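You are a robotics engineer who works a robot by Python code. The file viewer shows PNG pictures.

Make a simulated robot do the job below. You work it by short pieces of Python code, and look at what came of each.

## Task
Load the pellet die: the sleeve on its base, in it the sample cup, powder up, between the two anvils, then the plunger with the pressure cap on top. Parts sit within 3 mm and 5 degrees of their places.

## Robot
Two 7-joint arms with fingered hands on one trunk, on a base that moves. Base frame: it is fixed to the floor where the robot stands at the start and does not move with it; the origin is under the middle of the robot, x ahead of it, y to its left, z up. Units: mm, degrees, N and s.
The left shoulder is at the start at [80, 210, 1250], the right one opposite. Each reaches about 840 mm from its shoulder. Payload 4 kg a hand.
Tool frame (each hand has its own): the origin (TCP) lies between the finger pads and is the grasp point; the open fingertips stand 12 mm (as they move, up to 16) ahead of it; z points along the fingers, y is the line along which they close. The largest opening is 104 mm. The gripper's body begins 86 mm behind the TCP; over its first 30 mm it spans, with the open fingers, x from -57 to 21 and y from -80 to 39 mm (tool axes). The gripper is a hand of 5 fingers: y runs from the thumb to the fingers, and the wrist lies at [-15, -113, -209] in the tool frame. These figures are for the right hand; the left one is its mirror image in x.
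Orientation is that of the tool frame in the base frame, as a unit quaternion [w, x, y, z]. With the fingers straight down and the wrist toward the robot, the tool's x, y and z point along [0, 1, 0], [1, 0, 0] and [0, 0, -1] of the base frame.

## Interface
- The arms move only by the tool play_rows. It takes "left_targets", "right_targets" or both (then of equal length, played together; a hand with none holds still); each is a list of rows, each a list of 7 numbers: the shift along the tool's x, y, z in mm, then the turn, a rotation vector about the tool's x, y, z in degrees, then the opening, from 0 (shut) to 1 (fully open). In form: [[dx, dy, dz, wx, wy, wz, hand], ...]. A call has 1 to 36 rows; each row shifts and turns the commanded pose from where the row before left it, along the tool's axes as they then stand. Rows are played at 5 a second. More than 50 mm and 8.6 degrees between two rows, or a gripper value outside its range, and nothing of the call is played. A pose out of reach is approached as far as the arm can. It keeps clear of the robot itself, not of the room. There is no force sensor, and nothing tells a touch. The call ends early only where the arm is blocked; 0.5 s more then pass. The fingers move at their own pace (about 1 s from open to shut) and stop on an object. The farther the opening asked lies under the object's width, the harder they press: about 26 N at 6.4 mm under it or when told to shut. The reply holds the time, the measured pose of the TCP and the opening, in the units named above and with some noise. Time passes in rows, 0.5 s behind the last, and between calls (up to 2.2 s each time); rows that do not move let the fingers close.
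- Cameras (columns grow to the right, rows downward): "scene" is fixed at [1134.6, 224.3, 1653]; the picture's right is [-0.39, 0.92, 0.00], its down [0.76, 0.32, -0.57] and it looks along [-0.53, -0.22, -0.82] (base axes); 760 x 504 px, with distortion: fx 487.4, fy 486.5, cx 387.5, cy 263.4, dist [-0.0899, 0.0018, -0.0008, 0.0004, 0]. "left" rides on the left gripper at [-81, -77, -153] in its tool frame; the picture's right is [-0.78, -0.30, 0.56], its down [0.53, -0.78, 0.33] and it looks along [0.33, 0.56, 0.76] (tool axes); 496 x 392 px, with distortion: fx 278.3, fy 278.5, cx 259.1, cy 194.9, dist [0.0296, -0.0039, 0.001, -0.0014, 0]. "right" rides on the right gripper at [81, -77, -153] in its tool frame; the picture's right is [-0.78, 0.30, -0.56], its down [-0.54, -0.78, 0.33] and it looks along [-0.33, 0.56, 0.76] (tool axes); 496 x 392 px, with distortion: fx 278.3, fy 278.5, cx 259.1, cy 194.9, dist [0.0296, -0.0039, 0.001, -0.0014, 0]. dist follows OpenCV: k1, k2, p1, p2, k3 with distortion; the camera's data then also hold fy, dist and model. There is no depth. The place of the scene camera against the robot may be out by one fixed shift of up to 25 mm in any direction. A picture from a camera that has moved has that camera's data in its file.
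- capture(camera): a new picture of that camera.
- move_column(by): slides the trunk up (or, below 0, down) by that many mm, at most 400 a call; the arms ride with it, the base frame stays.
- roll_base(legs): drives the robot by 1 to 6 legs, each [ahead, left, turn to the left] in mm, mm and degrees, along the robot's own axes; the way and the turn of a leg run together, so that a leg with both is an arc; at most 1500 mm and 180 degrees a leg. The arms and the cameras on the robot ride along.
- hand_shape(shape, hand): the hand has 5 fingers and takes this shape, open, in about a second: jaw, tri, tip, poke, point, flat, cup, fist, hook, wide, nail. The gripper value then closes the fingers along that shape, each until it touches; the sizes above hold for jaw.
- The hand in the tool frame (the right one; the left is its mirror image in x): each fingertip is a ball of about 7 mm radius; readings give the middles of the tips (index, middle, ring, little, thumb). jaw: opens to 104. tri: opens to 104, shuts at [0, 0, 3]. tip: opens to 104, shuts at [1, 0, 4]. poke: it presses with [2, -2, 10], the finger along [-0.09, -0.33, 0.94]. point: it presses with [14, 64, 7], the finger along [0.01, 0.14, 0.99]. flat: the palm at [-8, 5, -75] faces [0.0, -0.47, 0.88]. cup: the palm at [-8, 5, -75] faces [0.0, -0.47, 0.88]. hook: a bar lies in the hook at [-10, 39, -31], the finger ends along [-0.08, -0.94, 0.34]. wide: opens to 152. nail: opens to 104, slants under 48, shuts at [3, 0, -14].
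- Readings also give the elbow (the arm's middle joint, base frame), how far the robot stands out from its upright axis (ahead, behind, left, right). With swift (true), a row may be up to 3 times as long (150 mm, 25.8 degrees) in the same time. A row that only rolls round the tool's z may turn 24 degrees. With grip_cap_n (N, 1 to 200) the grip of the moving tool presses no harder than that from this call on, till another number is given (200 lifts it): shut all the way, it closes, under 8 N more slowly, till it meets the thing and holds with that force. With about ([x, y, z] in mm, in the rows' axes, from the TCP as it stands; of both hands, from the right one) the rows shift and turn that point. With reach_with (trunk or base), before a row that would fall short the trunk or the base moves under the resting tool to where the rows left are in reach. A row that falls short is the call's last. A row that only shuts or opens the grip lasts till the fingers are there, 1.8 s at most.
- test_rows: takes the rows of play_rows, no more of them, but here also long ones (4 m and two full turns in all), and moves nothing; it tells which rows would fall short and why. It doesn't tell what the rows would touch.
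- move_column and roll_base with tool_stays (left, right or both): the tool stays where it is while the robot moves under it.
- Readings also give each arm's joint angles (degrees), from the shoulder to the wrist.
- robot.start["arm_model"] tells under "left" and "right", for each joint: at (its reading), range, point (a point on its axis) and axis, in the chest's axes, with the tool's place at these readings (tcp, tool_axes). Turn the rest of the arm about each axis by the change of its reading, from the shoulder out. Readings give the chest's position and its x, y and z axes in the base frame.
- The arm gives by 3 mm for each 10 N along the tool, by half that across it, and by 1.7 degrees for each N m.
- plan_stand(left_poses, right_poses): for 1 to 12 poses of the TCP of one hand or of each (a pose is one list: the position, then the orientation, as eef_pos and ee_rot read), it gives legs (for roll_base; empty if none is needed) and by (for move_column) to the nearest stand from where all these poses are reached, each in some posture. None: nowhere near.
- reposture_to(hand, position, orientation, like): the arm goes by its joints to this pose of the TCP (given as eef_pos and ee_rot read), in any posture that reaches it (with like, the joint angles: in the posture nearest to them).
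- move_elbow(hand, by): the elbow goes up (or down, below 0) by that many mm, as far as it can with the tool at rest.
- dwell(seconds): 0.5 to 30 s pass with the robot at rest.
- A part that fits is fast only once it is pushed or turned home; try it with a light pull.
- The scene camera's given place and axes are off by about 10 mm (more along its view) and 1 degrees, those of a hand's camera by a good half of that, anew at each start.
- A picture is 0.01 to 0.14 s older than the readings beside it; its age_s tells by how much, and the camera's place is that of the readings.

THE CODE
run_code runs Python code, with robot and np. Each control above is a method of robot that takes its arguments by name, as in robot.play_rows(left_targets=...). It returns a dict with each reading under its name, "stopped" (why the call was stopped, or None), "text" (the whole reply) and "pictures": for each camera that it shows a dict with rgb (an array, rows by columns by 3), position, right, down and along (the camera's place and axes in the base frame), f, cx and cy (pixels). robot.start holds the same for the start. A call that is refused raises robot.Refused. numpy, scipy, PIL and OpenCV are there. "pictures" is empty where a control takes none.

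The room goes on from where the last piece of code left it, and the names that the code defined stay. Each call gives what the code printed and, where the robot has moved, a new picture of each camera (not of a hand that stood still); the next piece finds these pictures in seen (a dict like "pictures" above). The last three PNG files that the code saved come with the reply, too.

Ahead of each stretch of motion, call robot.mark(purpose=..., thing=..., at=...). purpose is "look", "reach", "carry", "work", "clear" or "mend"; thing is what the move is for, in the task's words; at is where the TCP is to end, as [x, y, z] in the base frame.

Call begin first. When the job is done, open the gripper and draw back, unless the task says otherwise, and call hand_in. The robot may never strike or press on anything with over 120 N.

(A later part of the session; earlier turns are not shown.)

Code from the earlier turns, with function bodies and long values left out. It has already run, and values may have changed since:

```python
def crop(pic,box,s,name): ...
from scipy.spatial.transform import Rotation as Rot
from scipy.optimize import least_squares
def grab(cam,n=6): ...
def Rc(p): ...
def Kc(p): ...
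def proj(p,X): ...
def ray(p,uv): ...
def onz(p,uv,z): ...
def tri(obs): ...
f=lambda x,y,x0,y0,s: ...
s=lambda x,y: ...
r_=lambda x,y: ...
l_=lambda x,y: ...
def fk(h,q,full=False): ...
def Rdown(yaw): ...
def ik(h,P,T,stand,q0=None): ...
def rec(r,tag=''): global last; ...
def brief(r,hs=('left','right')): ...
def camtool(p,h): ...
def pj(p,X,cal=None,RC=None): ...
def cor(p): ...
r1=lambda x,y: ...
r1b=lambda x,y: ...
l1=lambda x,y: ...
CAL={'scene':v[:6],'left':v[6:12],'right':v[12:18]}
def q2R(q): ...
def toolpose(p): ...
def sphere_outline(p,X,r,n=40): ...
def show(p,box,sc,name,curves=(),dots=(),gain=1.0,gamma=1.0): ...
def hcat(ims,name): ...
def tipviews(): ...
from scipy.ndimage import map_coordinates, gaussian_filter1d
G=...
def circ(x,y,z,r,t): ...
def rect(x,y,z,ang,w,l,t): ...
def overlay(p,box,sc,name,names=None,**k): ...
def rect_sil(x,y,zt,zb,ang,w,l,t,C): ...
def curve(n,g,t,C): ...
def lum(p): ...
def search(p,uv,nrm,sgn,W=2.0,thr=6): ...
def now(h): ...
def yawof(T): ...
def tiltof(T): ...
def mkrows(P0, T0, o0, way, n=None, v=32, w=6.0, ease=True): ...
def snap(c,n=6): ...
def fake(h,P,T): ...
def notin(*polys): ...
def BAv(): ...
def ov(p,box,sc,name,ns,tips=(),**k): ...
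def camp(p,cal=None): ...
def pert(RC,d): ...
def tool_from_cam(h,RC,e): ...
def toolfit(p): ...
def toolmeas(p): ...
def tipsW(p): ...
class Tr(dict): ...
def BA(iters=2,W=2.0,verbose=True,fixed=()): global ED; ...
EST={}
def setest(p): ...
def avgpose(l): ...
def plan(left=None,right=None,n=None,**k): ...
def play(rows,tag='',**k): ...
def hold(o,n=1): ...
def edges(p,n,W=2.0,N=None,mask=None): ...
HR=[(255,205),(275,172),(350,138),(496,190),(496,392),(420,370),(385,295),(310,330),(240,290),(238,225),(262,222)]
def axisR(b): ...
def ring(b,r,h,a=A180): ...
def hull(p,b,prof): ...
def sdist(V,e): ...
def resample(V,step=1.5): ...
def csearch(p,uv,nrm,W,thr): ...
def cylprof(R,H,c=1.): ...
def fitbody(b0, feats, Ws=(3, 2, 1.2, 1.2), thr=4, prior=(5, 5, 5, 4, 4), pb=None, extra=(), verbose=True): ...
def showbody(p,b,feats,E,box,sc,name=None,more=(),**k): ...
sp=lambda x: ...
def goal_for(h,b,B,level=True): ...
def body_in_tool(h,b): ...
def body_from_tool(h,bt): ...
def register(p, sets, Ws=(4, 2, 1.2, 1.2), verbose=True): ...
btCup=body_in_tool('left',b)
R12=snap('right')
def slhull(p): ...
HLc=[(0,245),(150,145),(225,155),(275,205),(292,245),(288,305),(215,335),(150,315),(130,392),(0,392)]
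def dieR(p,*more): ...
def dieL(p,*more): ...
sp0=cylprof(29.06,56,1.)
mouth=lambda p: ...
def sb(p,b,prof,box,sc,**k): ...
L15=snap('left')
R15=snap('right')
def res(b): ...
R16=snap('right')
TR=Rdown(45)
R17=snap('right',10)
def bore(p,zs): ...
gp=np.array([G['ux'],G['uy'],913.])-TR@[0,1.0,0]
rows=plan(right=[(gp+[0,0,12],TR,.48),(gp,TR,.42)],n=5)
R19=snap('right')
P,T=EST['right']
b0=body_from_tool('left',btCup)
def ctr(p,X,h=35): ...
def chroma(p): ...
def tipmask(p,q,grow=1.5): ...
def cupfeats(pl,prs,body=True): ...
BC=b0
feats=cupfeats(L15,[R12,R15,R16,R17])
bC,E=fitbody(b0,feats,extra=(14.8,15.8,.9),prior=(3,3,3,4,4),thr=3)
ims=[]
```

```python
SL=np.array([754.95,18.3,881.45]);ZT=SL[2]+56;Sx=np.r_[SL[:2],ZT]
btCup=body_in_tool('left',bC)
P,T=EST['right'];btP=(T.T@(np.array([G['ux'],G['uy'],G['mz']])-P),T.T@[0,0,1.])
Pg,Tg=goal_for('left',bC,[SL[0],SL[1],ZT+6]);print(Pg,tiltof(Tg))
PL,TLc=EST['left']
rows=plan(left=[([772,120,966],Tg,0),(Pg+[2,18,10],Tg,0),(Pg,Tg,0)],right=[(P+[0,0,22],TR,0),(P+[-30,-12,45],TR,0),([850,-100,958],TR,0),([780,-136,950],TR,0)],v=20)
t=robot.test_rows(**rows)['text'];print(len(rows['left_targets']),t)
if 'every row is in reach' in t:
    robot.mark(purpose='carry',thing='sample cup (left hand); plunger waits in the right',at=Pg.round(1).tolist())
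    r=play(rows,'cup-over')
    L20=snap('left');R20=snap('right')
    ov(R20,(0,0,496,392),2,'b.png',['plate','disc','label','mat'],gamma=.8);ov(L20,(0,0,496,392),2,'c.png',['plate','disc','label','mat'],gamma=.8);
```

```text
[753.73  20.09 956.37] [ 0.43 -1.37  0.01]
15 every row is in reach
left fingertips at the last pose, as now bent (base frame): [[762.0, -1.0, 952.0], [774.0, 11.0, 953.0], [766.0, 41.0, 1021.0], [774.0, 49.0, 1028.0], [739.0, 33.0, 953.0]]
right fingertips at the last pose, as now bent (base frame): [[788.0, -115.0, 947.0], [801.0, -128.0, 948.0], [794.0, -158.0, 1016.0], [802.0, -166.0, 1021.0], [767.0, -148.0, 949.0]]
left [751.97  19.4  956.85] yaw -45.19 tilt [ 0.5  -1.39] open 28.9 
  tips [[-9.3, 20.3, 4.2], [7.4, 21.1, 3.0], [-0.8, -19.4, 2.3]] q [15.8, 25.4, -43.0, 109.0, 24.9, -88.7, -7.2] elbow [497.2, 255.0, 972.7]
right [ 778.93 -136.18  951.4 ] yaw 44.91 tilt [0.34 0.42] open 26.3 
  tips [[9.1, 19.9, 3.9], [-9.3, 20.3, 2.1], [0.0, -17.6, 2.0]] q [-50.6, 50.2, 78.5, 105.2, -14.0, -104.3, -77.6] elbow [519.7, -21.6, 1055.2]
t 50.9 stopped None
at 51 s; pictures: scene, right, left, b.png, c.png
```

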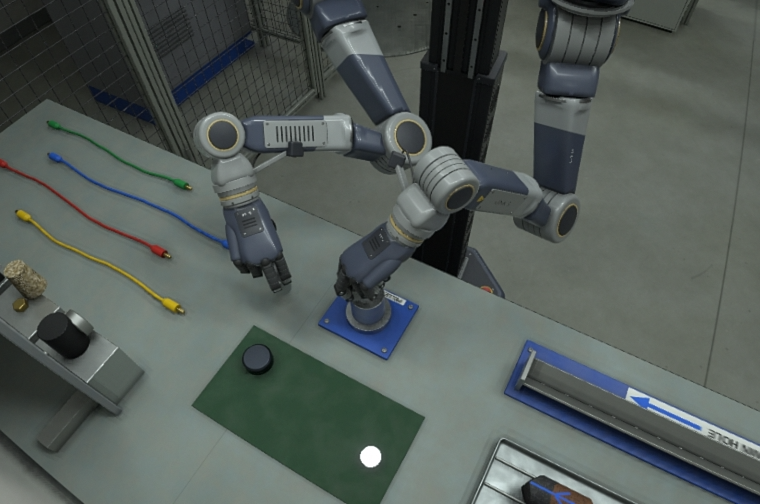

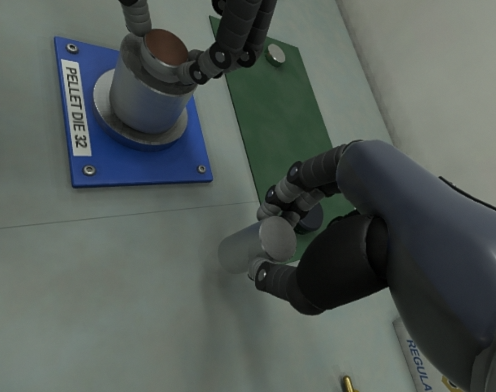

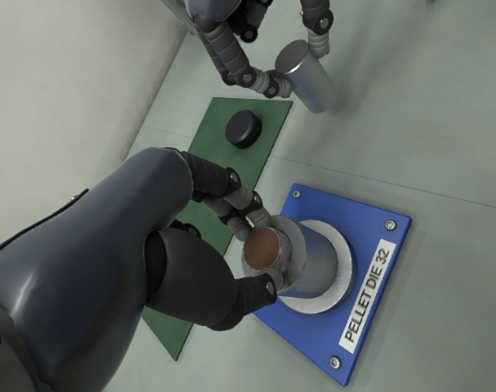

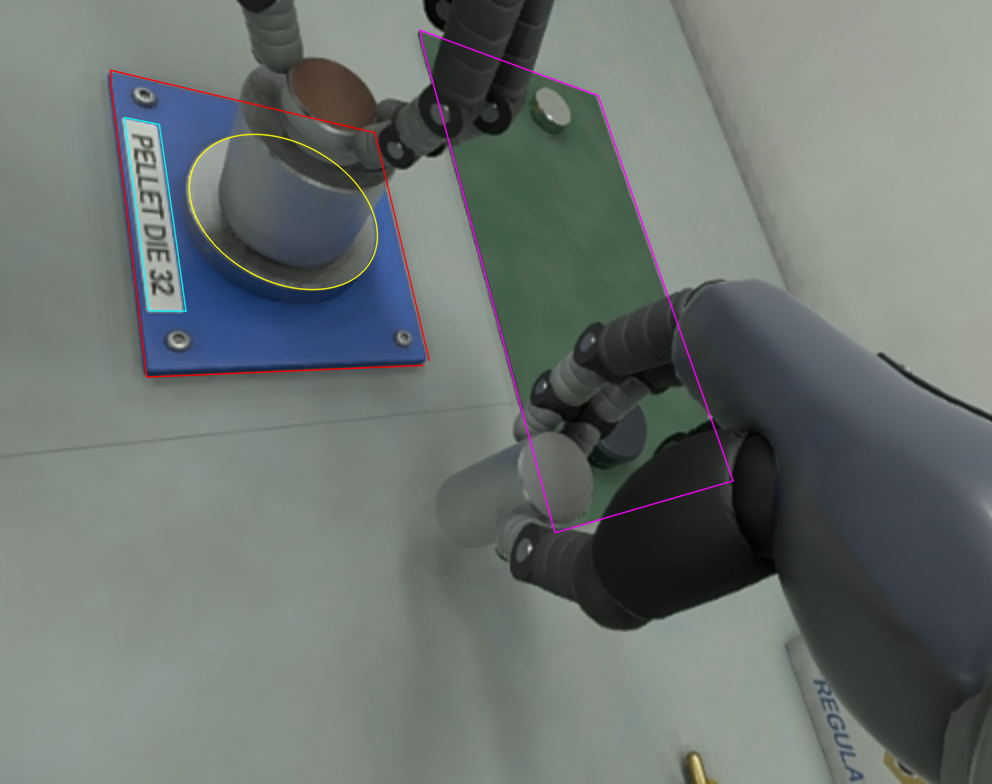

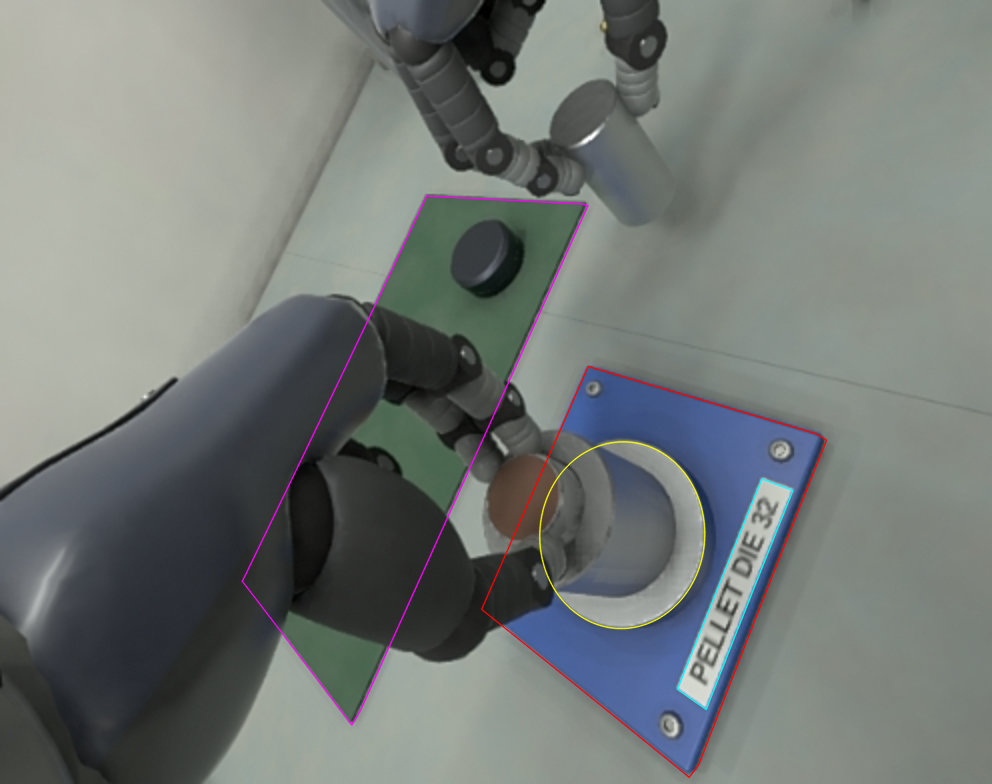

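```python
def reg2(p,sets,slmask,Ws=(3,1.5,1.2),verbose=True):
    h=p['cam'];register(p,sets,Ws=(4,2),verbose=False);B=np.r_[SL,0,0]
    for W in Ws:
        E=[e for ns,mk in sets for n in ns for e in[edges(p,n,W,mask=mk)] if e];RC0=p['RC']
        uv,n=resample(hull(p,B,sp0));es,ok=csearch(p,uv,n,W,4);es=es[ok&slmask(uv)]
        def res(d):
            RC=pert(RC0,d[:6]);P,T=tool_from_cam(h,RC,CAL[h]);q=dict(p);q['RC']=RC
            return np.concatenate([(sdist(hull(q,B,sp0),es)-d[6])/.3]+[((pj(p,curve(e['n'],G,e['t'],RC[1]),RC=RC)-e['e'])*e['nrm']).sum(1)/.5 for e in E]+[np.r_[(P-Pm)/.7,np.degrees(Rot.from_matrix(T@Tm.T).as_rotvec())/.15] for Pm,Tm in toolmeas(p)]+[[d[6]/.1]])
        sol=least_squares(res,np.zeros(7),loss='soft_l1',jac='3-point');p['RC']=pert(RC0,sol.x[:6])
    setest(p);P,T=EST[h];p['es']=es
    if verbose: print(h,'fit',P,'yaw %.2f'%yawof(T),tiltof(T)[:2],'sleeve pts',len(es),'bias %.2f sd %.2f'%(sol.x[6],np.std(sol.fun[:len(es)])*.3))
HRp=[(255,205),(275,172),(350,138),(496,190),(496,392),(420,370),(385,295),(310,330),(240,290),(215,270),(215,235),(262,215)]
def regLdie(p): reg2(p,[(['mat','plate','disc','label'],dieL(p))],notin([(225,195),(275,200),(275,228),(245,240),(236,250),(225,245)],[(235,275),(262,270),(287,270),(287,305),(235,320)]))
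def regRobs(p): reg2(p,[(['mat','plate','disc','label'],notin(HRp,slhull(p),[(175,55),(210,30),(210,0),(280,0),(265,68),(200,92),(178,88)]))],notin([(118,0),(155,0),(165,25),(195,45),(215,45),(215,90),(176,90),(170,60),(140,45),(122,36)]))
def measure_cup(Lp,Rp,bt,show_=True):
    global BC
    regLdie(Lp);regRobs(Rp);b0=BC=body_from_tool('left',bt)
    F=[]
    for p in(Lp,Rp):
        mk=tipmask(p,Lp,.8);F+=[(chroma(p),[(14.69,10)],mk),(p,cylprof(15.86,10,.66),lambda uv,mk=mk,p=p:mk(uv)&(sdist(hull(p,BC,[(17,10)]),uv)>0))]
    b,E=fitbody(b0,F,prior=(1,1,1,1,1),Ws=(2,1,1),thr=3)
    print('predicted',b0[:3]-Sx,b0[3:],'\nmeasured ',b[:3]-Sx,b[3:],body_in_tool('left',b))
    ims=[]
    for i,p in enumerate((Lp,Rp)):
        V=[hull(p,b,F[2*i+k][1]) for k in(0,1)]+[hull(p,np.r_[SL,0,0],sp0)]
        ims.append(show(p,ctr(p,Sx-[0,0,8],50),7,None,[np.vstack([v,v[:1]]) for v in V]+mouth(p),[p['es']]+[np.zeros((0,2))]*3+[np.vstack(E[2*i:2*i+2])],gamma=.8))
    hcat(ims,'a.png');return b
bC=measure_cup(L20,R20,btCup)
```

```text
left fit [752.05  19.24 956.19] yaw -45.14 [ 0.57 -1.4 ] sleeve pts 119 bias -0.00 sd 0.17
right fit [ 779.36 -136.41  951.48] yaw 44.85 [0.34 0.26] sleeve pts 118 bias -0.10 sd 0.30
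body [753.06  17.34 943.72   0.77  -1.32] sd [0.17 0.21 0.22 0.6  0.57] [(45, -0.1, 0.19), (10, -0.15, 0.4), (50, 0.01, 0.09), (29, 0.01, 0.11)]
predicted [-1.67 -0.82  5.82] [ 0.14 -0.03] 
measured  [-1.89 -0.96  6.27] [ 0.77 -1.32] (array([-0.92,  1.93, 12.47]), array([-0.,  0., -1.]))
at 51 s; pictures: a.png
```

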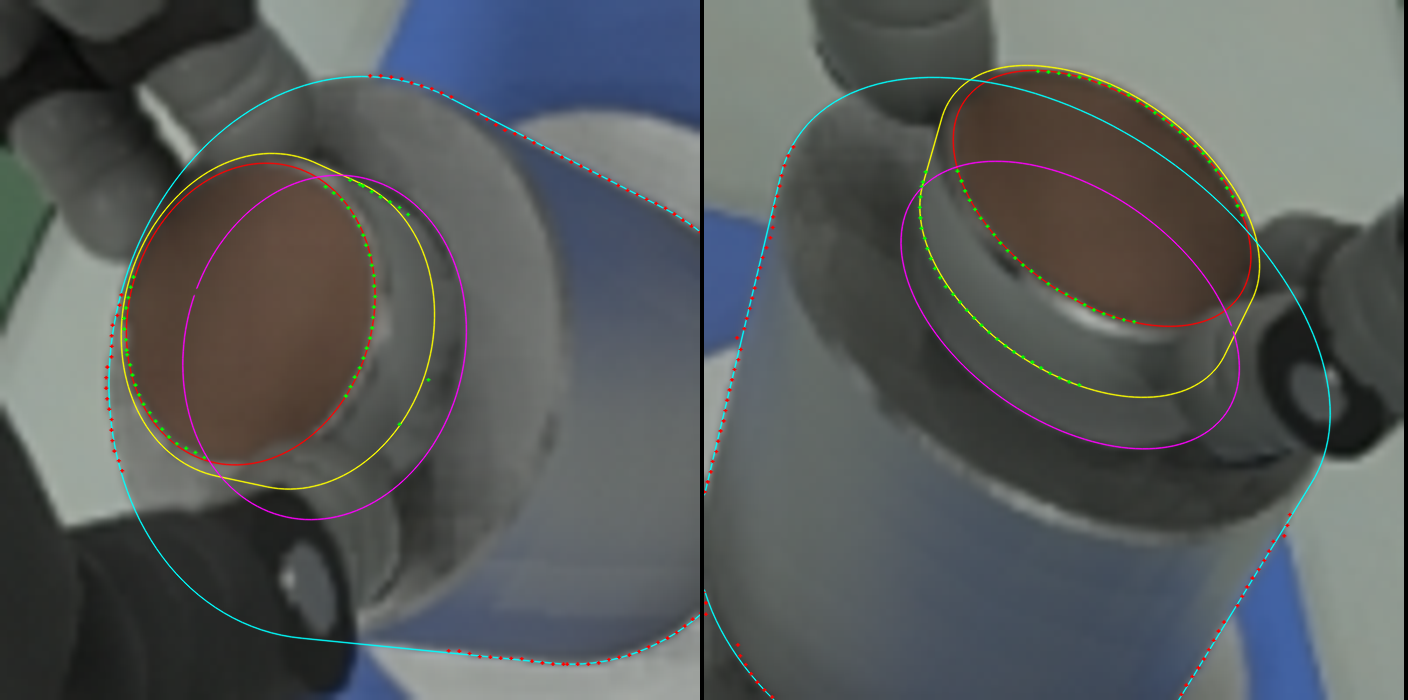

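```python
b=bC.copy();b[3:5]=[.58,-.93];b[:2]+=[.08,.05];btCup=body_in_tool('left',b)
Pg,Tg=goal_for('left',b,Sx+[0,0,1.0])
robot.mark(purpose='carry',thing='sample cup',at=Pg.round(1).tolist())
r=play(plan(left=[(Pg+[0,0,2],Tg,0),(Pg,Tg,0)],n=4),'cup-low');print(Pg)
L21=snap('left');R21=snap('right');R21['RC']=R20['RC']
bC=measure_cup(L21,R21,btCup)
```

```text
left [754.43  20.96 950.25] yaw -45.15 tilt [-0.16 -0.64] open 28.9 
  tips [[-9.3, 20.3, 4.2], [7.4, 21.1, 3.0], [-0.8, -19.4, 2.3]] q [16.2, 25.1, -42.5, 107.6, 25.9, -87.6, -8.1] elbow [494.1, 256.1, 973.8]
t 52.1 stopped None
[754.06  20.27 950.92]
left fit [755.52  20.48 950.33] yaw -45.14 [-0.05 -0.63] sleeve pts 118 bias -0.01 sd 0.29
right fit [ 779.38 -136.3   951.56] yaw 44.86 [0.32 0.24] sleeve pts 119 bias -0.09 sd 0.31
body [756.17  18.31 938.11   0.29  -0.4 ] sd [0.23 0.21 0.25 0.66 0.59] [(44, -0.1, 0.16), (15, 0.08, 0.25), (47, 0.01, 0.12), (24, 0.2, 0.13)]
predicted [1.5  0.21 0.41] [-0.04 -0.16] 
measured  [1.22 0.01 0.66] [ 0.29 -0.4 ] (array([-1.16,  1.9 , 12.23]), array([-0.  ,  0.01, -1.  ]))
at 52 s; pictures: scene, left, a.png
```

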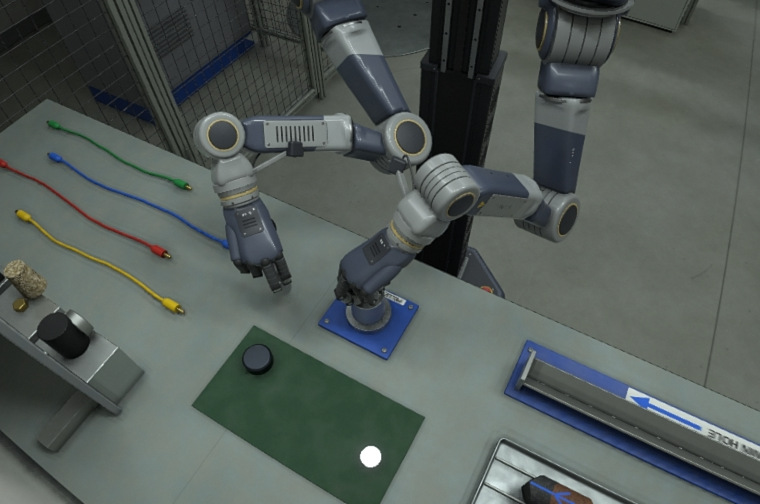

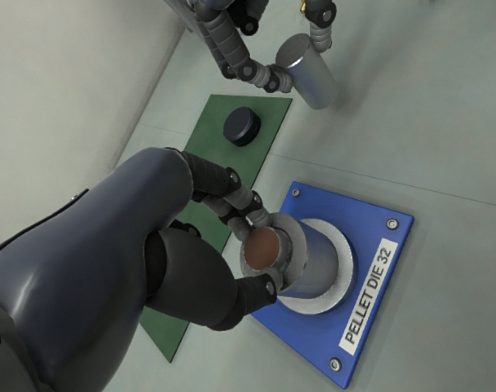

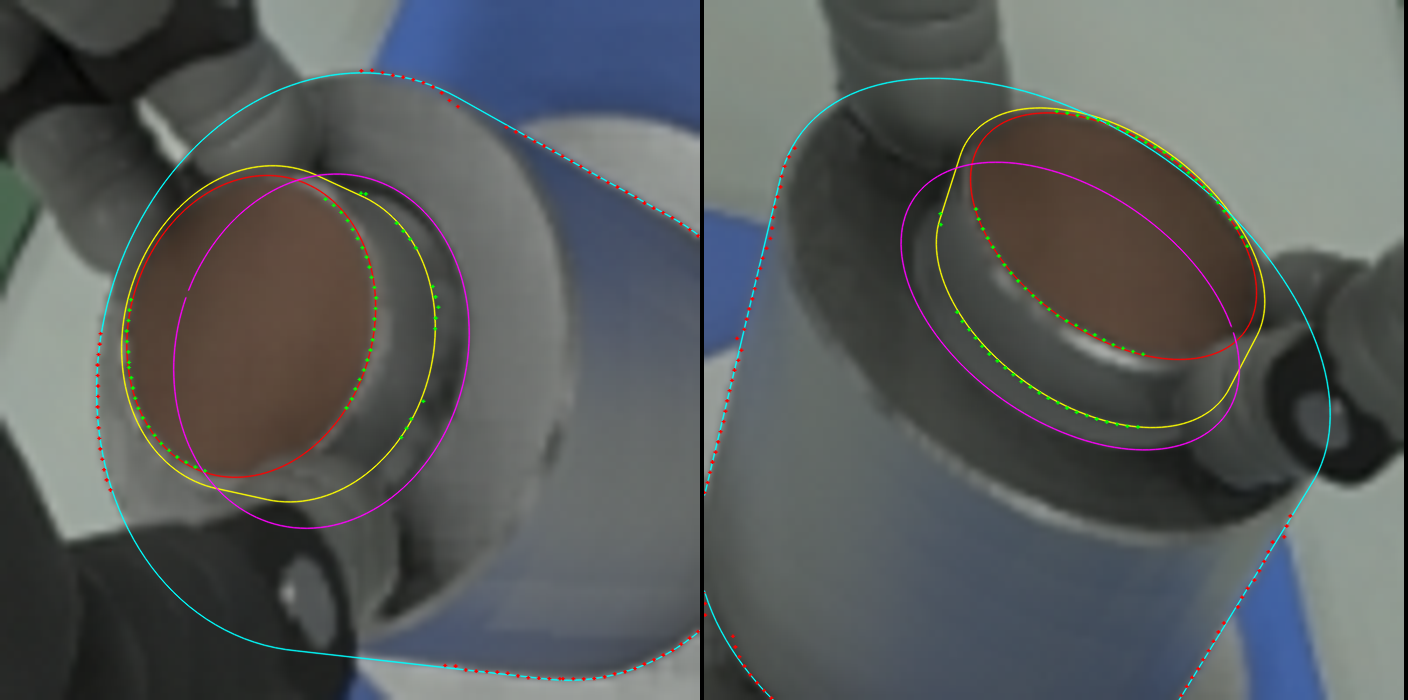

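```python
P,T=EST['left'];Pg=P+[-1.2,-.1,-.4]
r=play(plan(left=[(Pg,T,0)],n=2),'cup-trim');print(Pg)
L22=snap('left');R22=snap('right');R22['RC']=R21['RC']
bC=measure_cup(L22,R22,btCup)
```

```text
left [753.82  21.98 951.33] yaw -45.13 tilt [-0.09 -0.65] open 28.9 
  tips [[-9.3, 20.3, 4.2], [7.4, 21.1, 3.0], [-0.8, -19.4, 2.3]] q [16.2, 25.0, -42.5, 107.8, 25.9, -87.8, -8.1] elbow [492.2, 255.9, 971.4]
t 52.6 stopped None
[754.32  20.38 949.93]
left fit [754.63  20.8  950.29] yaw -45.14 [-0.03 -0.61] sleeve pts 110 bias -0.01 sd 0.18
right fit [ 779.47 -136.34  951.51] yaw 44.86 [0.32 0.26] sleeve pts 121 bias -0.12 sd 0.33
body [755.28  18.74 937.94   0.39  -0.2 ] sd [0.2  0.21 0.24 0.6  0.56] [(45, -0.1, 0.14), (17, -0.1, 0.31), (47, 0.01, 0.12), (29, 0.2, 0.15)]
predicted [0.6  0.52 0.37] [-0.01 -0.14] 
measured  [0.33 0.44 0.49] [ 0.39 -0.2 ] (array([-1.07,  1.82, 12.36]), array([-0.  ,  0.01, -1.  ]))
at 53 s; pictures: scene, a.png
```

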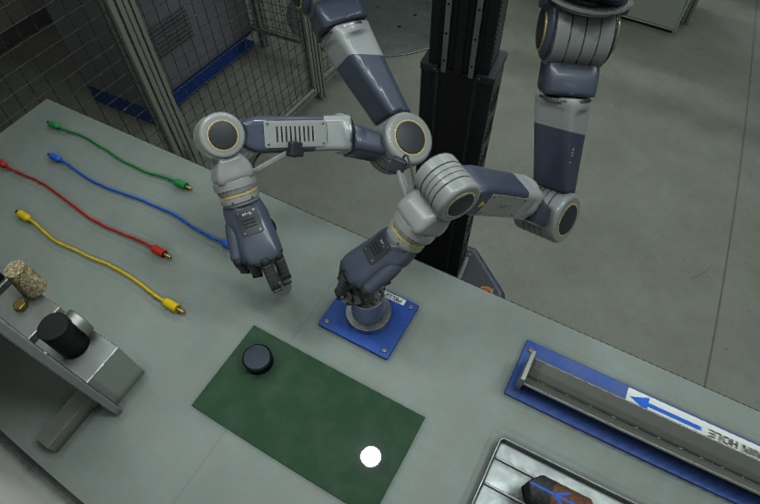

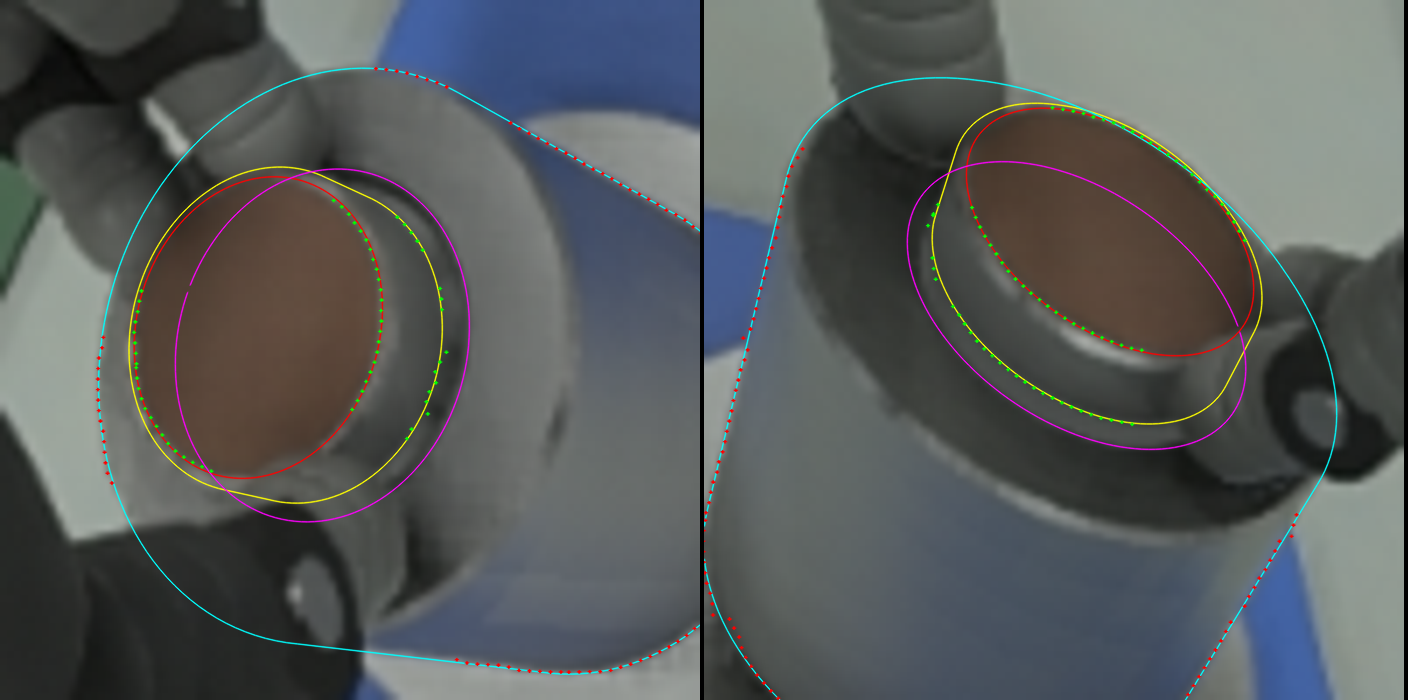

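```python
P,T=EST['left'];Pg=P+[-.4,-.45,-.7]
rows=plan(left=[(Pg,T,0)],n=1);rows['left_targets']+=hold(0.,1)
r=play(rows,'cup-ease',grip_cap_n=2.5);print(Pg)
L23=snap('left');R23=snap('right');R23['RC']=R22['RC']
bC=measure_cup(L23,R23,btCup)
```

```text
left [753.47  19.99 951.69] yaw -45.23 tilt [-0.1  -0.56] open 28.3 
  tips [[-8.6, 22.3, 3.7], [9.0, 22.2, 3.7], [-1.5, -21.3, 2.0]] q [16.2, 24.8, -42.6, 107.9, 25.7, -87.7, -8.1] elbow [492.5, 251.2, 972.2]
t 53.5 stopped None
[754.23  20.35 949.59]
left fit [753.42  19.94 950.03] yaw -45.18 [-0.03 -0.62] sleeve pts 110 bias 0.00 sd 0.16
right fit [ 779.2  -136.36  951.62] yaw 44.85 [0.33 0.23] sleeve pts 118 bias -0.11 sd 0.36
body [753.98  17.87 937.36  -0.67   0.15] sd [0.19 0.19 0.22 0.57 0.55] [(49, -0.2, 0.13), (11, -0.09, 0.15), (56, 0.1, 0.15), (27, 0.0, 0.3)]
predicted [-0.6  -0.34  0.12] [-0.01 -0.16] 
measured  [-0.97 -0.43 -0.09] [-0.67  0.15] (array([-1.15,  1.76, 12.68]), array([ 0.02,  0.  , -1.  ]))
at 53 s; pictures: scene, a.png
```

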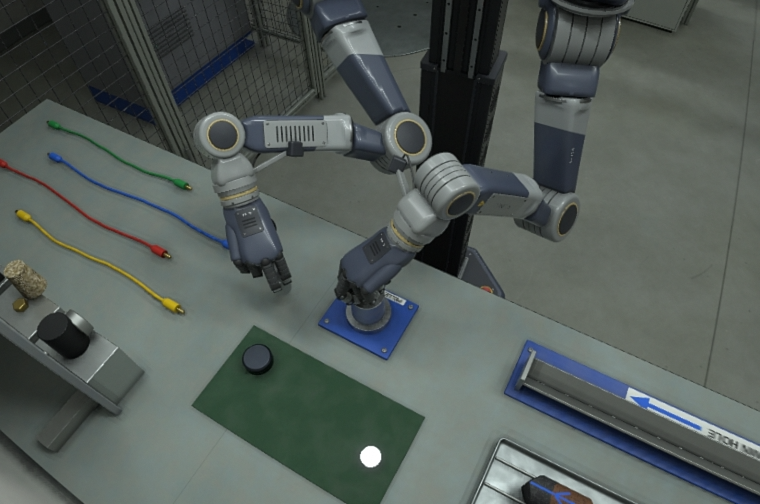

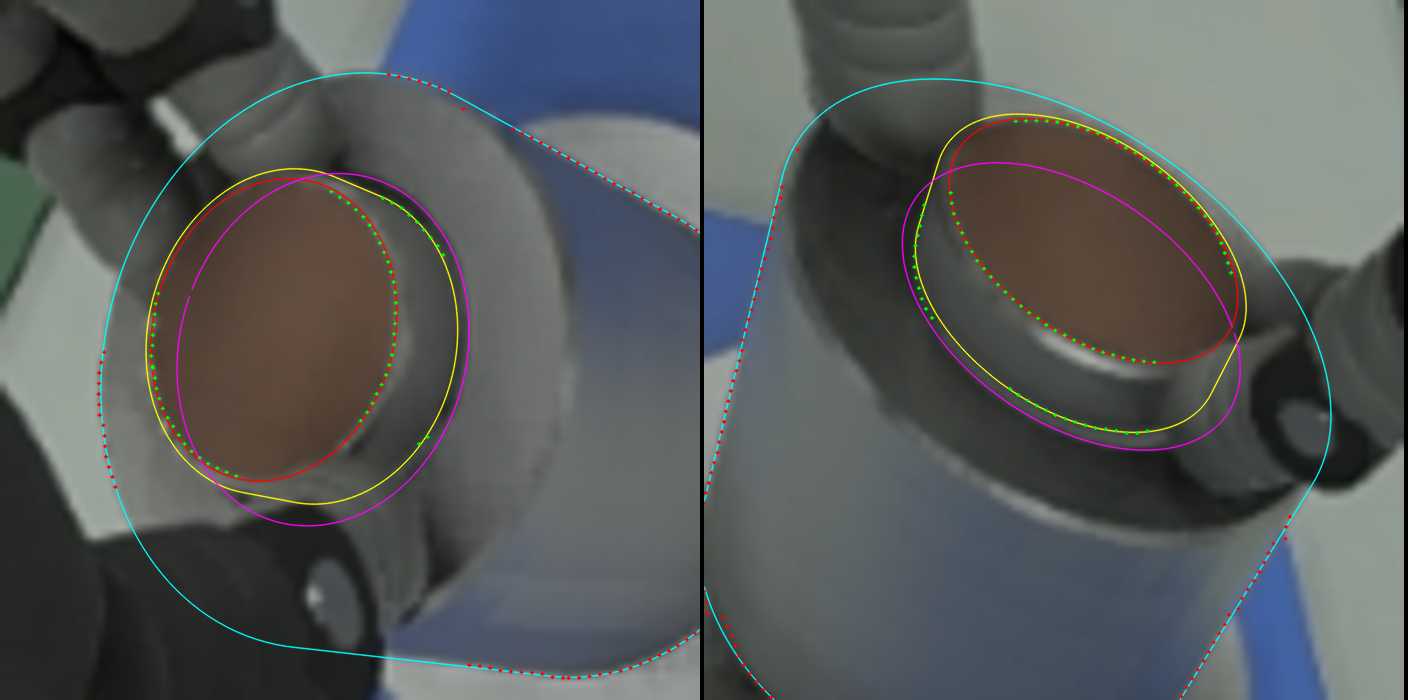

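```python
btCup=body_in_tool('left',np.r_[bC[:3]+[.1,0,.05],-.3,0])
P,T=EST['left'];Pg=P+[.65,.3,.3]
r=play(plan(left=[(Pg,T,0)],n=1),'cup-trim2');print(Pg)
L24=snap('left');R24=snap('right');R24['RC']=R23['RC']
bC=measure_cup(L24,R24,btCup)
```

```text
left [753.35  20.25 950.4 ] yaw -45.14 tilt [-0.03 -0.51] open 26.8 
  tips [[-8.6, 22.3, 3.7], [9.2, 20.7, 4.2], [-1.5, -21.3, 2.0]] q [16.0, 25.1, -42.5, 107.7, 25.8, -87.8, -7.9] elbow [495.2, 252.9, 969.0]
t 54.0 stopped None
[754.07  20.24 950.33]
left fit [754.2   19.52 950.22] yaw -45.15 [ 0.05 -0.54] sleeve pts 113 bias 0.00 sd 0.21
right fit [ 779.19 -136.46  951.51] yaw 44.85 [0.35 0.25] sleeve pts 117 bias -0.09 sd 0.31
body [754.7   17.68 937.33  -1.08  -0.14] sd [0.21 0.2  0.23 0.57 0.57] [(48, -0.1, 0.17), (20, -0.1, 0.38), (54, 0.01, 0.14), (30, 0.1, 0.16)]
predicted [-0.11 -0.82  0.14] [-0.22  0.08] 
measured  [-0.25 -0.62 -0.12] [-1.08 -0.14] (array([-1.04,  1.58, 12.89]), array([ 0.02, -0.01, -1.  ]))
at 54 s; pictures: scene, a.png
```

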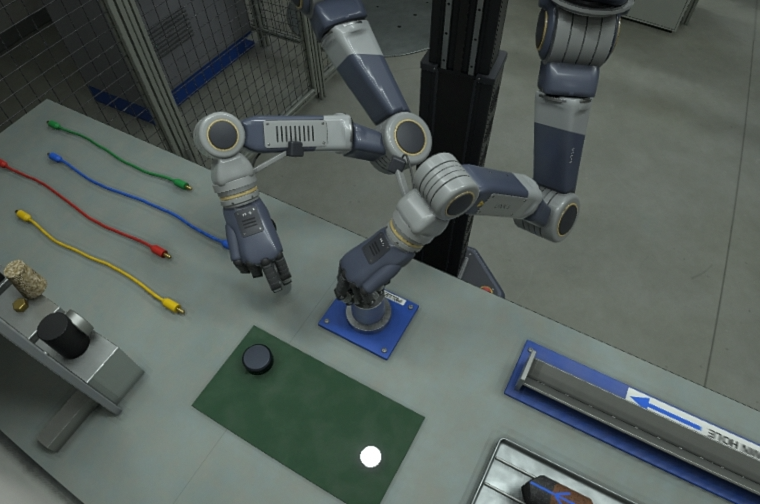

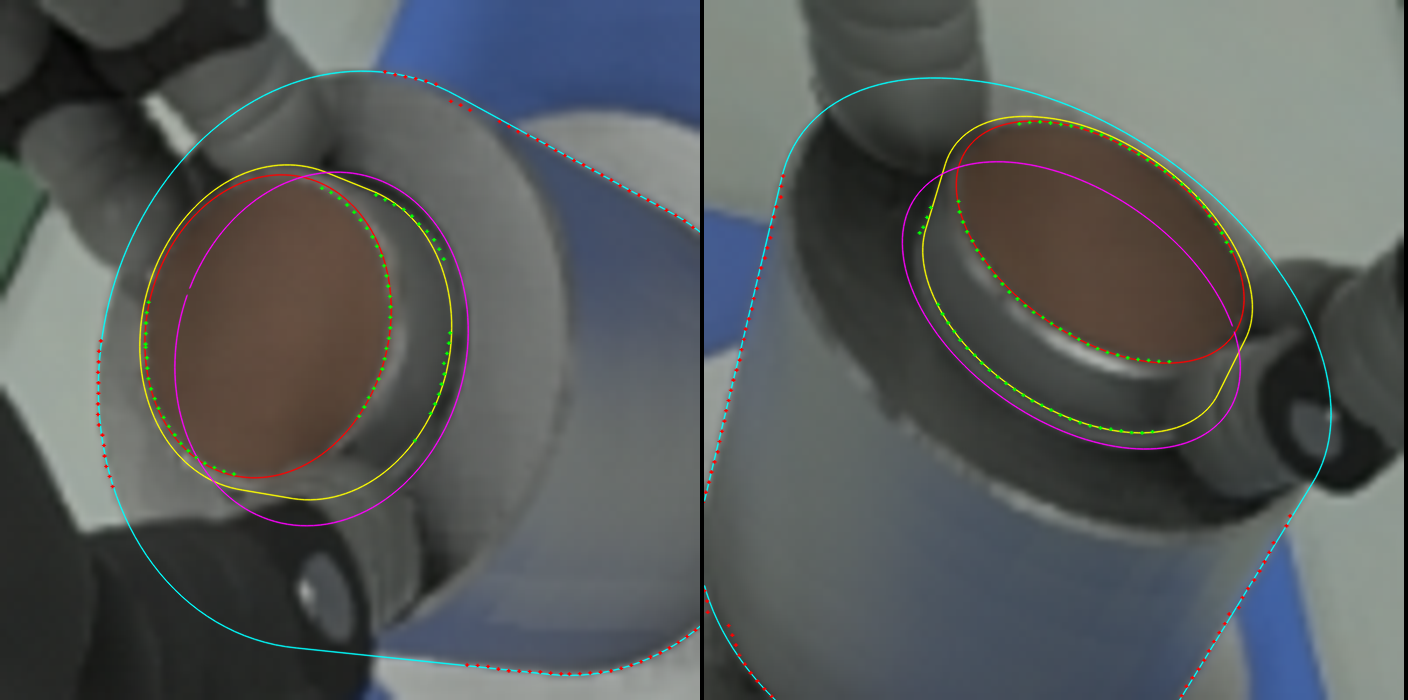

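```python
btCup=body_in_tool('left',np.r_[bC[:3],-.8,0])
P,T=EST['left'];Pg=P+[.15,.5,0]
r=play(plan(left=[(Pg,T,0)],n=1),'cup-trim3');print(Pg)
L25=snap('left');R25=snap('right');R25['RC']=R24['RC']
bC=measure_cup(L25,R25,btCup)
if np.linalg.norm(bC[:2]+axisR(bC)[:2,2]*3-Sx[:2])<.5:
    robot.mark(purpose='clear',thing='sample cup',at=EST['left'][0].round(1).tolist())
    r=play({'left_targets':hold(.40)},'cup-release')
    L26=snap('left');R26=snap('right');R26['RC']=R25['RC'];L26['RC']=L25['RC']
    hcat([show(p,ctr(p,Sx-[0,0,8],50),7,None,gamma=.8) for p in(L26,R26)],'b.png')
```

```text
left [755.17  20.64 950.72] yaw -45.14 tilt [-0.03 -0.52] open 27.0 
  tips [[-8.6, 22.3, 3.7], [9.2, 20.7, 4.2], [-1.5, -21.3, 2.0]] q [16.1, 25.1, -42.4, 107.6, 25.9, -87.8, -8.0] elbow [496.1, 255.8, 973.1]
t 54.5 stopped None
[754.35  20.02 950.22]
left fit [754.89  20.28 950.26] yaw -45.13 [-0.   -0.53] sleeve pts 109 bias -0.01 sd 0.17
right fit [ 779.25 -136.45  951.48] yaw 44.84 [0.35 0.24] sleeve pts 117 bias -0.09 sd 0.31
body [755.45  18.51 937.17  -0.93  -0.1 ] sd [0.18 0.21 0.24 0.5  0.54] [(47, -0.13, 0.15), (22, -0.01, 0.28), (54, 0.05, 0.12), (31, 0.29, 0.15)]
predicted [ 0.44  0.12 -0.07] [-0.86  0.01] 
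measured  [ 0.5   0.21 -0.28] [-0.93 -0.1 ] (array([-0.94,  1.56, 13.09]), array([ 0.02, -0.01, -1.  ]))
at 55 s; pictures: scene, a.png
```

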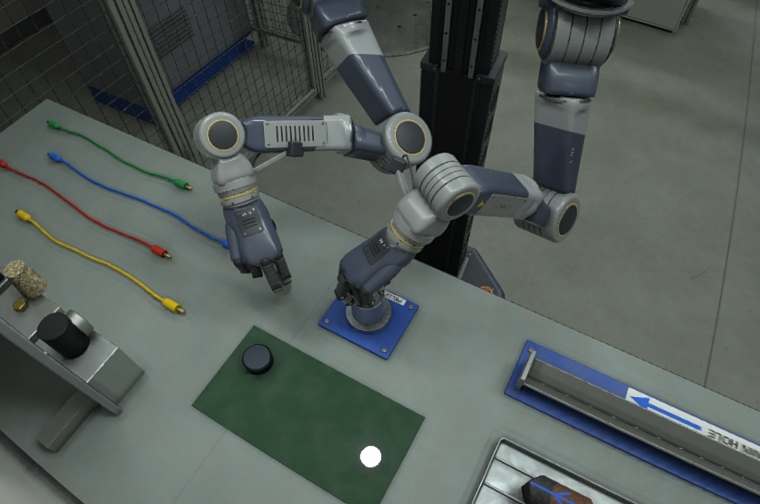

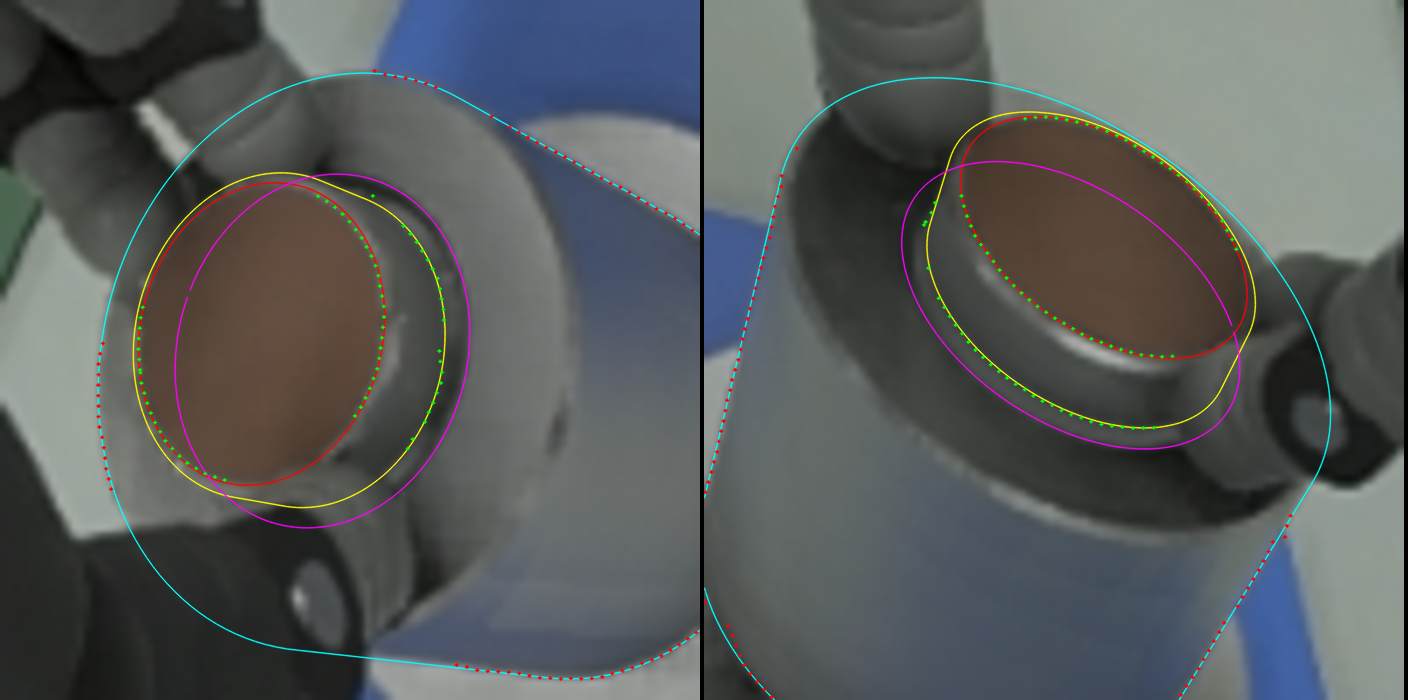

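```python
P,T=EST['left']
robot.mark(purpose='clear',thing='sample cup',at=P.round(1).tolist())
rows=plan(left=[(P+[-.35,-.15,0],T,0)],n=1);rows['left_targets']+=hold(.40)
r=play(rows,'cup-release')
L26=snap('left');R26=snap('right');R26['RC']=R25['RC'];L26['RC']=L25['RC']
hcat([show(p,ctr(p,Sx-[0,0,8],50),7,None,gamma=.8) for p in(L26,R26)],'b.png')
```

```text
left [753.31  20.99 950.07] yaw -45.20 tilt [-0.08 -0.68] open 41.6 
  tips [[-9.1, 27.8, 3.9], [9.4, 27.4, 3.7], [0.1, -28.5, 3.4]] q [16.3, 24.8, -42.5, 107.9, 25.7, -87.7, -8.2] elbow [491.3, 256.0, 973.2]
t 56.2 stopped None
at 56 s; pictures: scene, left, b.png
```

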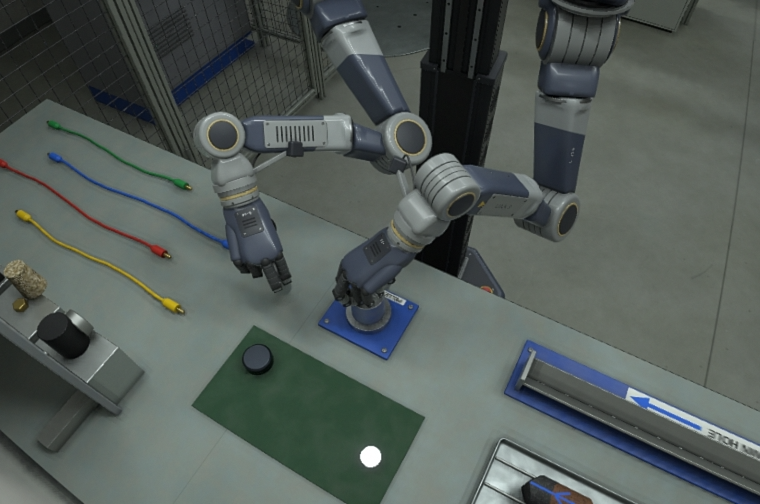

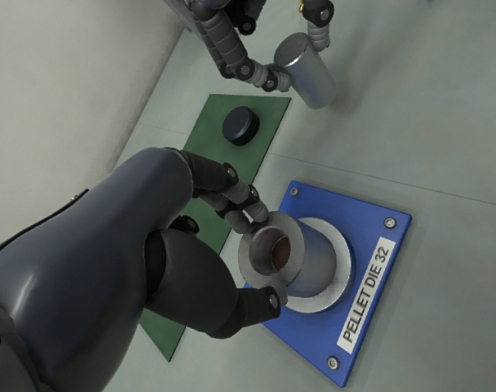

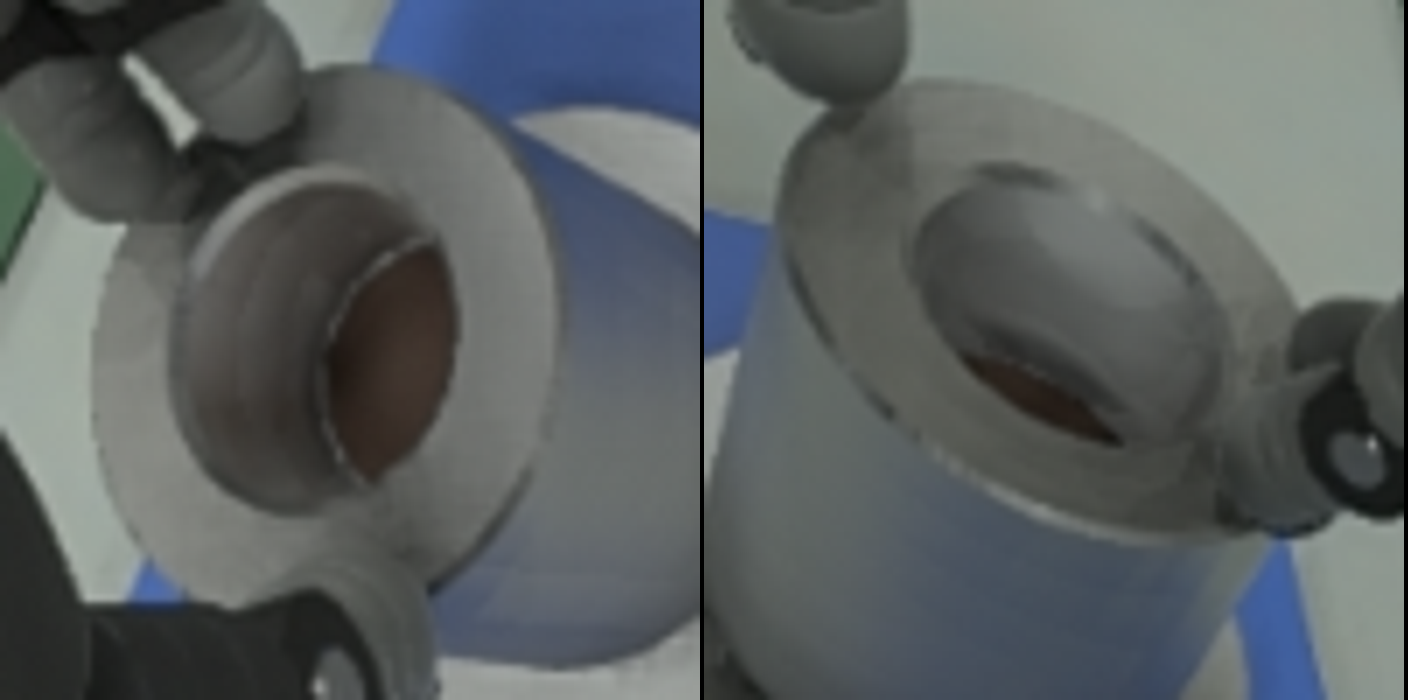

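```python
regLdie(L26);regRobs(R26)
P,T=EST['left'];TL=Rdown(-45)
rows=plan(left=[(P+[5,3,13],T,.42),([838,52,968],TL,.46)],v=30)
robot.mark(purpose='reach',thing='second anvil',at=[979,121,877])
r=play(rows,'to-anvil2a')
L27=snap('left',10)
reg2(L27,[(['mat','plate','disc','label'],dieL(L27))],notin(HLc))
def powder(p,z): return [pj(p,ring(np.r_[SL[:2],0,0,0],14.7,z))]
hcat([show(p,ctr(p,Sx-[0,0,10],40),6,None,mouth(p)+powder(p,909.4),gamma=.7) for p in(L26,R26,L27)],'a.png')
F=[(chroma(L27),[(14.69,10)],lambda uv:sdist(hull(L27,np.r_[SL,0,0],[(16.4,54.5)]),uv)<-2),(chroma(L26),[(14.69,10)],lambda uv:sdist(hull(L26,np.r_[SL,0,0],[(16.4,54.5)]),uv)<-2),(chroma(R26),[(14.69,10)],lambda uv:sdist(hull(R26,np.r_[SL,0,0],[(16.4,54.5)]),uv)<-1.5)]
b,E=fitbody(np.r_[SL[:2],899.4,0,0],F,prior=(.5,.5,5,5,5),thr=2)
```

```text
left fit [753.97  20.84 949.51] yaw -45.15 [-0.02 -0.61] sleeve pts 108 bias 0.02 sd 0.18
right fit [ 779.4  -136.27  951.46] yaw 44.86 [0.34 0.25] sleeve pts 116 bias -0.10 sd 0.31
left [839.43  50.8  969.61] yaw -45.27 tilt [-0.35 -0.07] open 46.9 
  tips [[-10.0, 31.0, 4.1], [8.8, 31.3, 4.1], [0.1, -31.4, 3.1]] q [15.1, 38.9, -35.9, 91.2, 35.8, -85.5, -14.3] elbow [552.4, 264.8, 1005.1]
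t 57.7 stopped None
left fit [840.49  50.28 969.27] yaw -45.21 [-0.21  0.14] sleeve pts 200 bias -0.35 sd 0.29
body [756.48  18.47 899.06   6.92 -10.1 ] sd [0.51 0.25 0.41 1.92 2.85] [(68, -0.01, 0.25), (26, -0.02, 0.22), (14, 0.13, 0.38)]
at 58 s; pictures: scene, left, a.png
```

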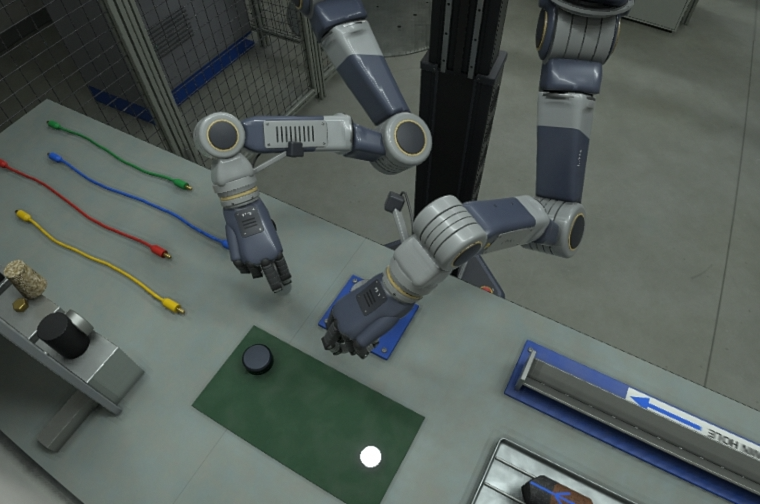

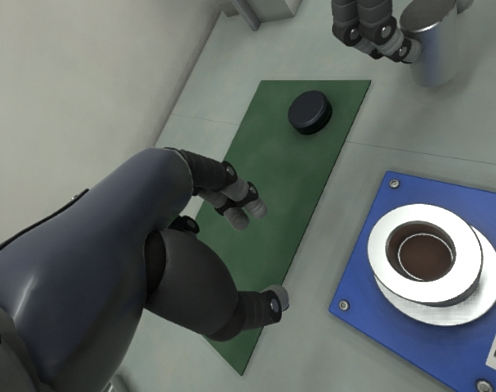

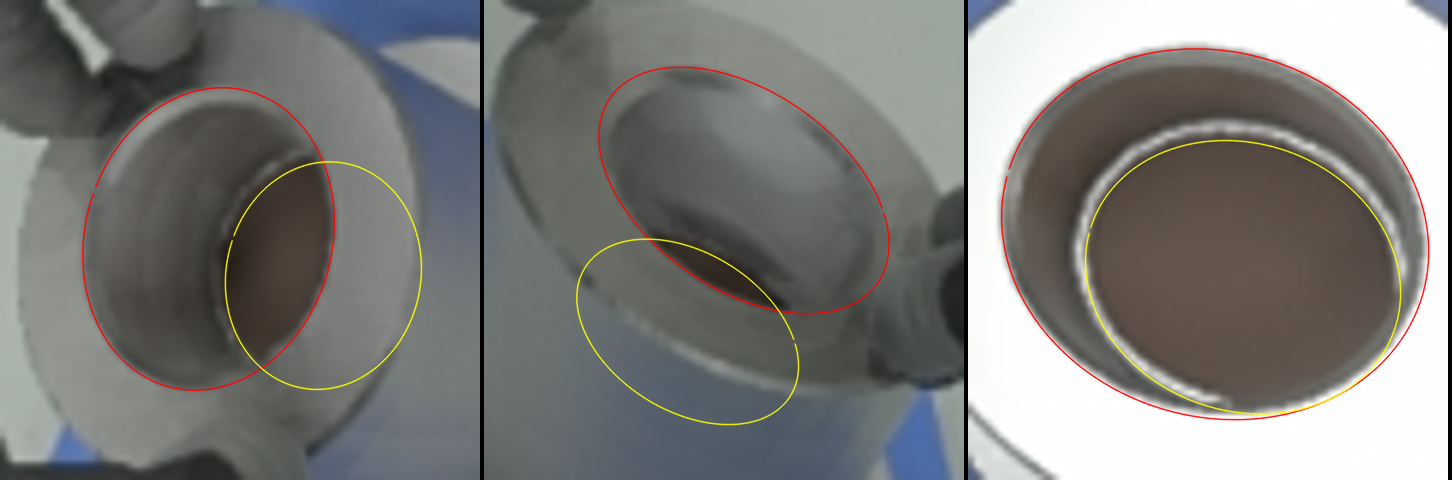

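```python
def ridge(p,b,r,W=2.5,thr=8):
    uv,n=resample(hull(p,b,[(r,10)]));ss=np.arange(-W,W+.01,.1);P_=uv[:,None]+n[:,None]*ss[None,:,None];L=p['f32'][...,1:].mean(2)
    pr=map_coordinates(L,[P_[...,1],P_[...,0]],order=3);i=pr.argmax(1);m=pr.max(1)-np.maximum(pr[:,0],pr[:,-1])
    ok=(m>thr)&(i>3)&(i<len(ss)-4)&(sdist(hull(p,np.r_[SL,0,0],[(16.4,54.5)]),uv)<-1.5)
    return (uv+n*ss[i][:,None])[ok]
b=np.r_[SL[:2],899.4,0,0];E=[ridge(p,b,15.3) for p in(L27,L26,R26)]
def res(v): return np.concatenate([sdist(hull(p,v,[(v[5],10)]),e)/.3 for p,e in zip((L27,L26,R26),E) if len(e)]+[(v[:2]-SL[:2])/.6,[(v[5]-15.3)/.2]])
sol=least_squares(res,np.r_[b,15.3],loss='soft_l1',jac='3-point');print(sol.x,np.sqrt(np.diag(np.linalg.inv(sol.jac.T@sol.jac))),[len(e) for e in E],np.std(sol.fun)*.3)
hcat([show(p,ctr(p,Sx-[0,0,10],40),6,None,[pj(p,ring(sol.x,sol.x[5],10))],[np.zeros((0,2))]*4+[e],gamma=.7) for p,e in zip((L27,L26,R26),E)],'a.png')
show(L27,ctr(L27,Sx-[0,0,10],45),10,'b.png',gamma=.8);
```

```text
[754.93  17.61 901.83   0.98   0.58  14.9 ] [0.21 0.12 0.31 1.1  1.29 0.04] [63, 24, 3] 0.14846106645938376
at 58 s; pictures: a.png, b.png
```

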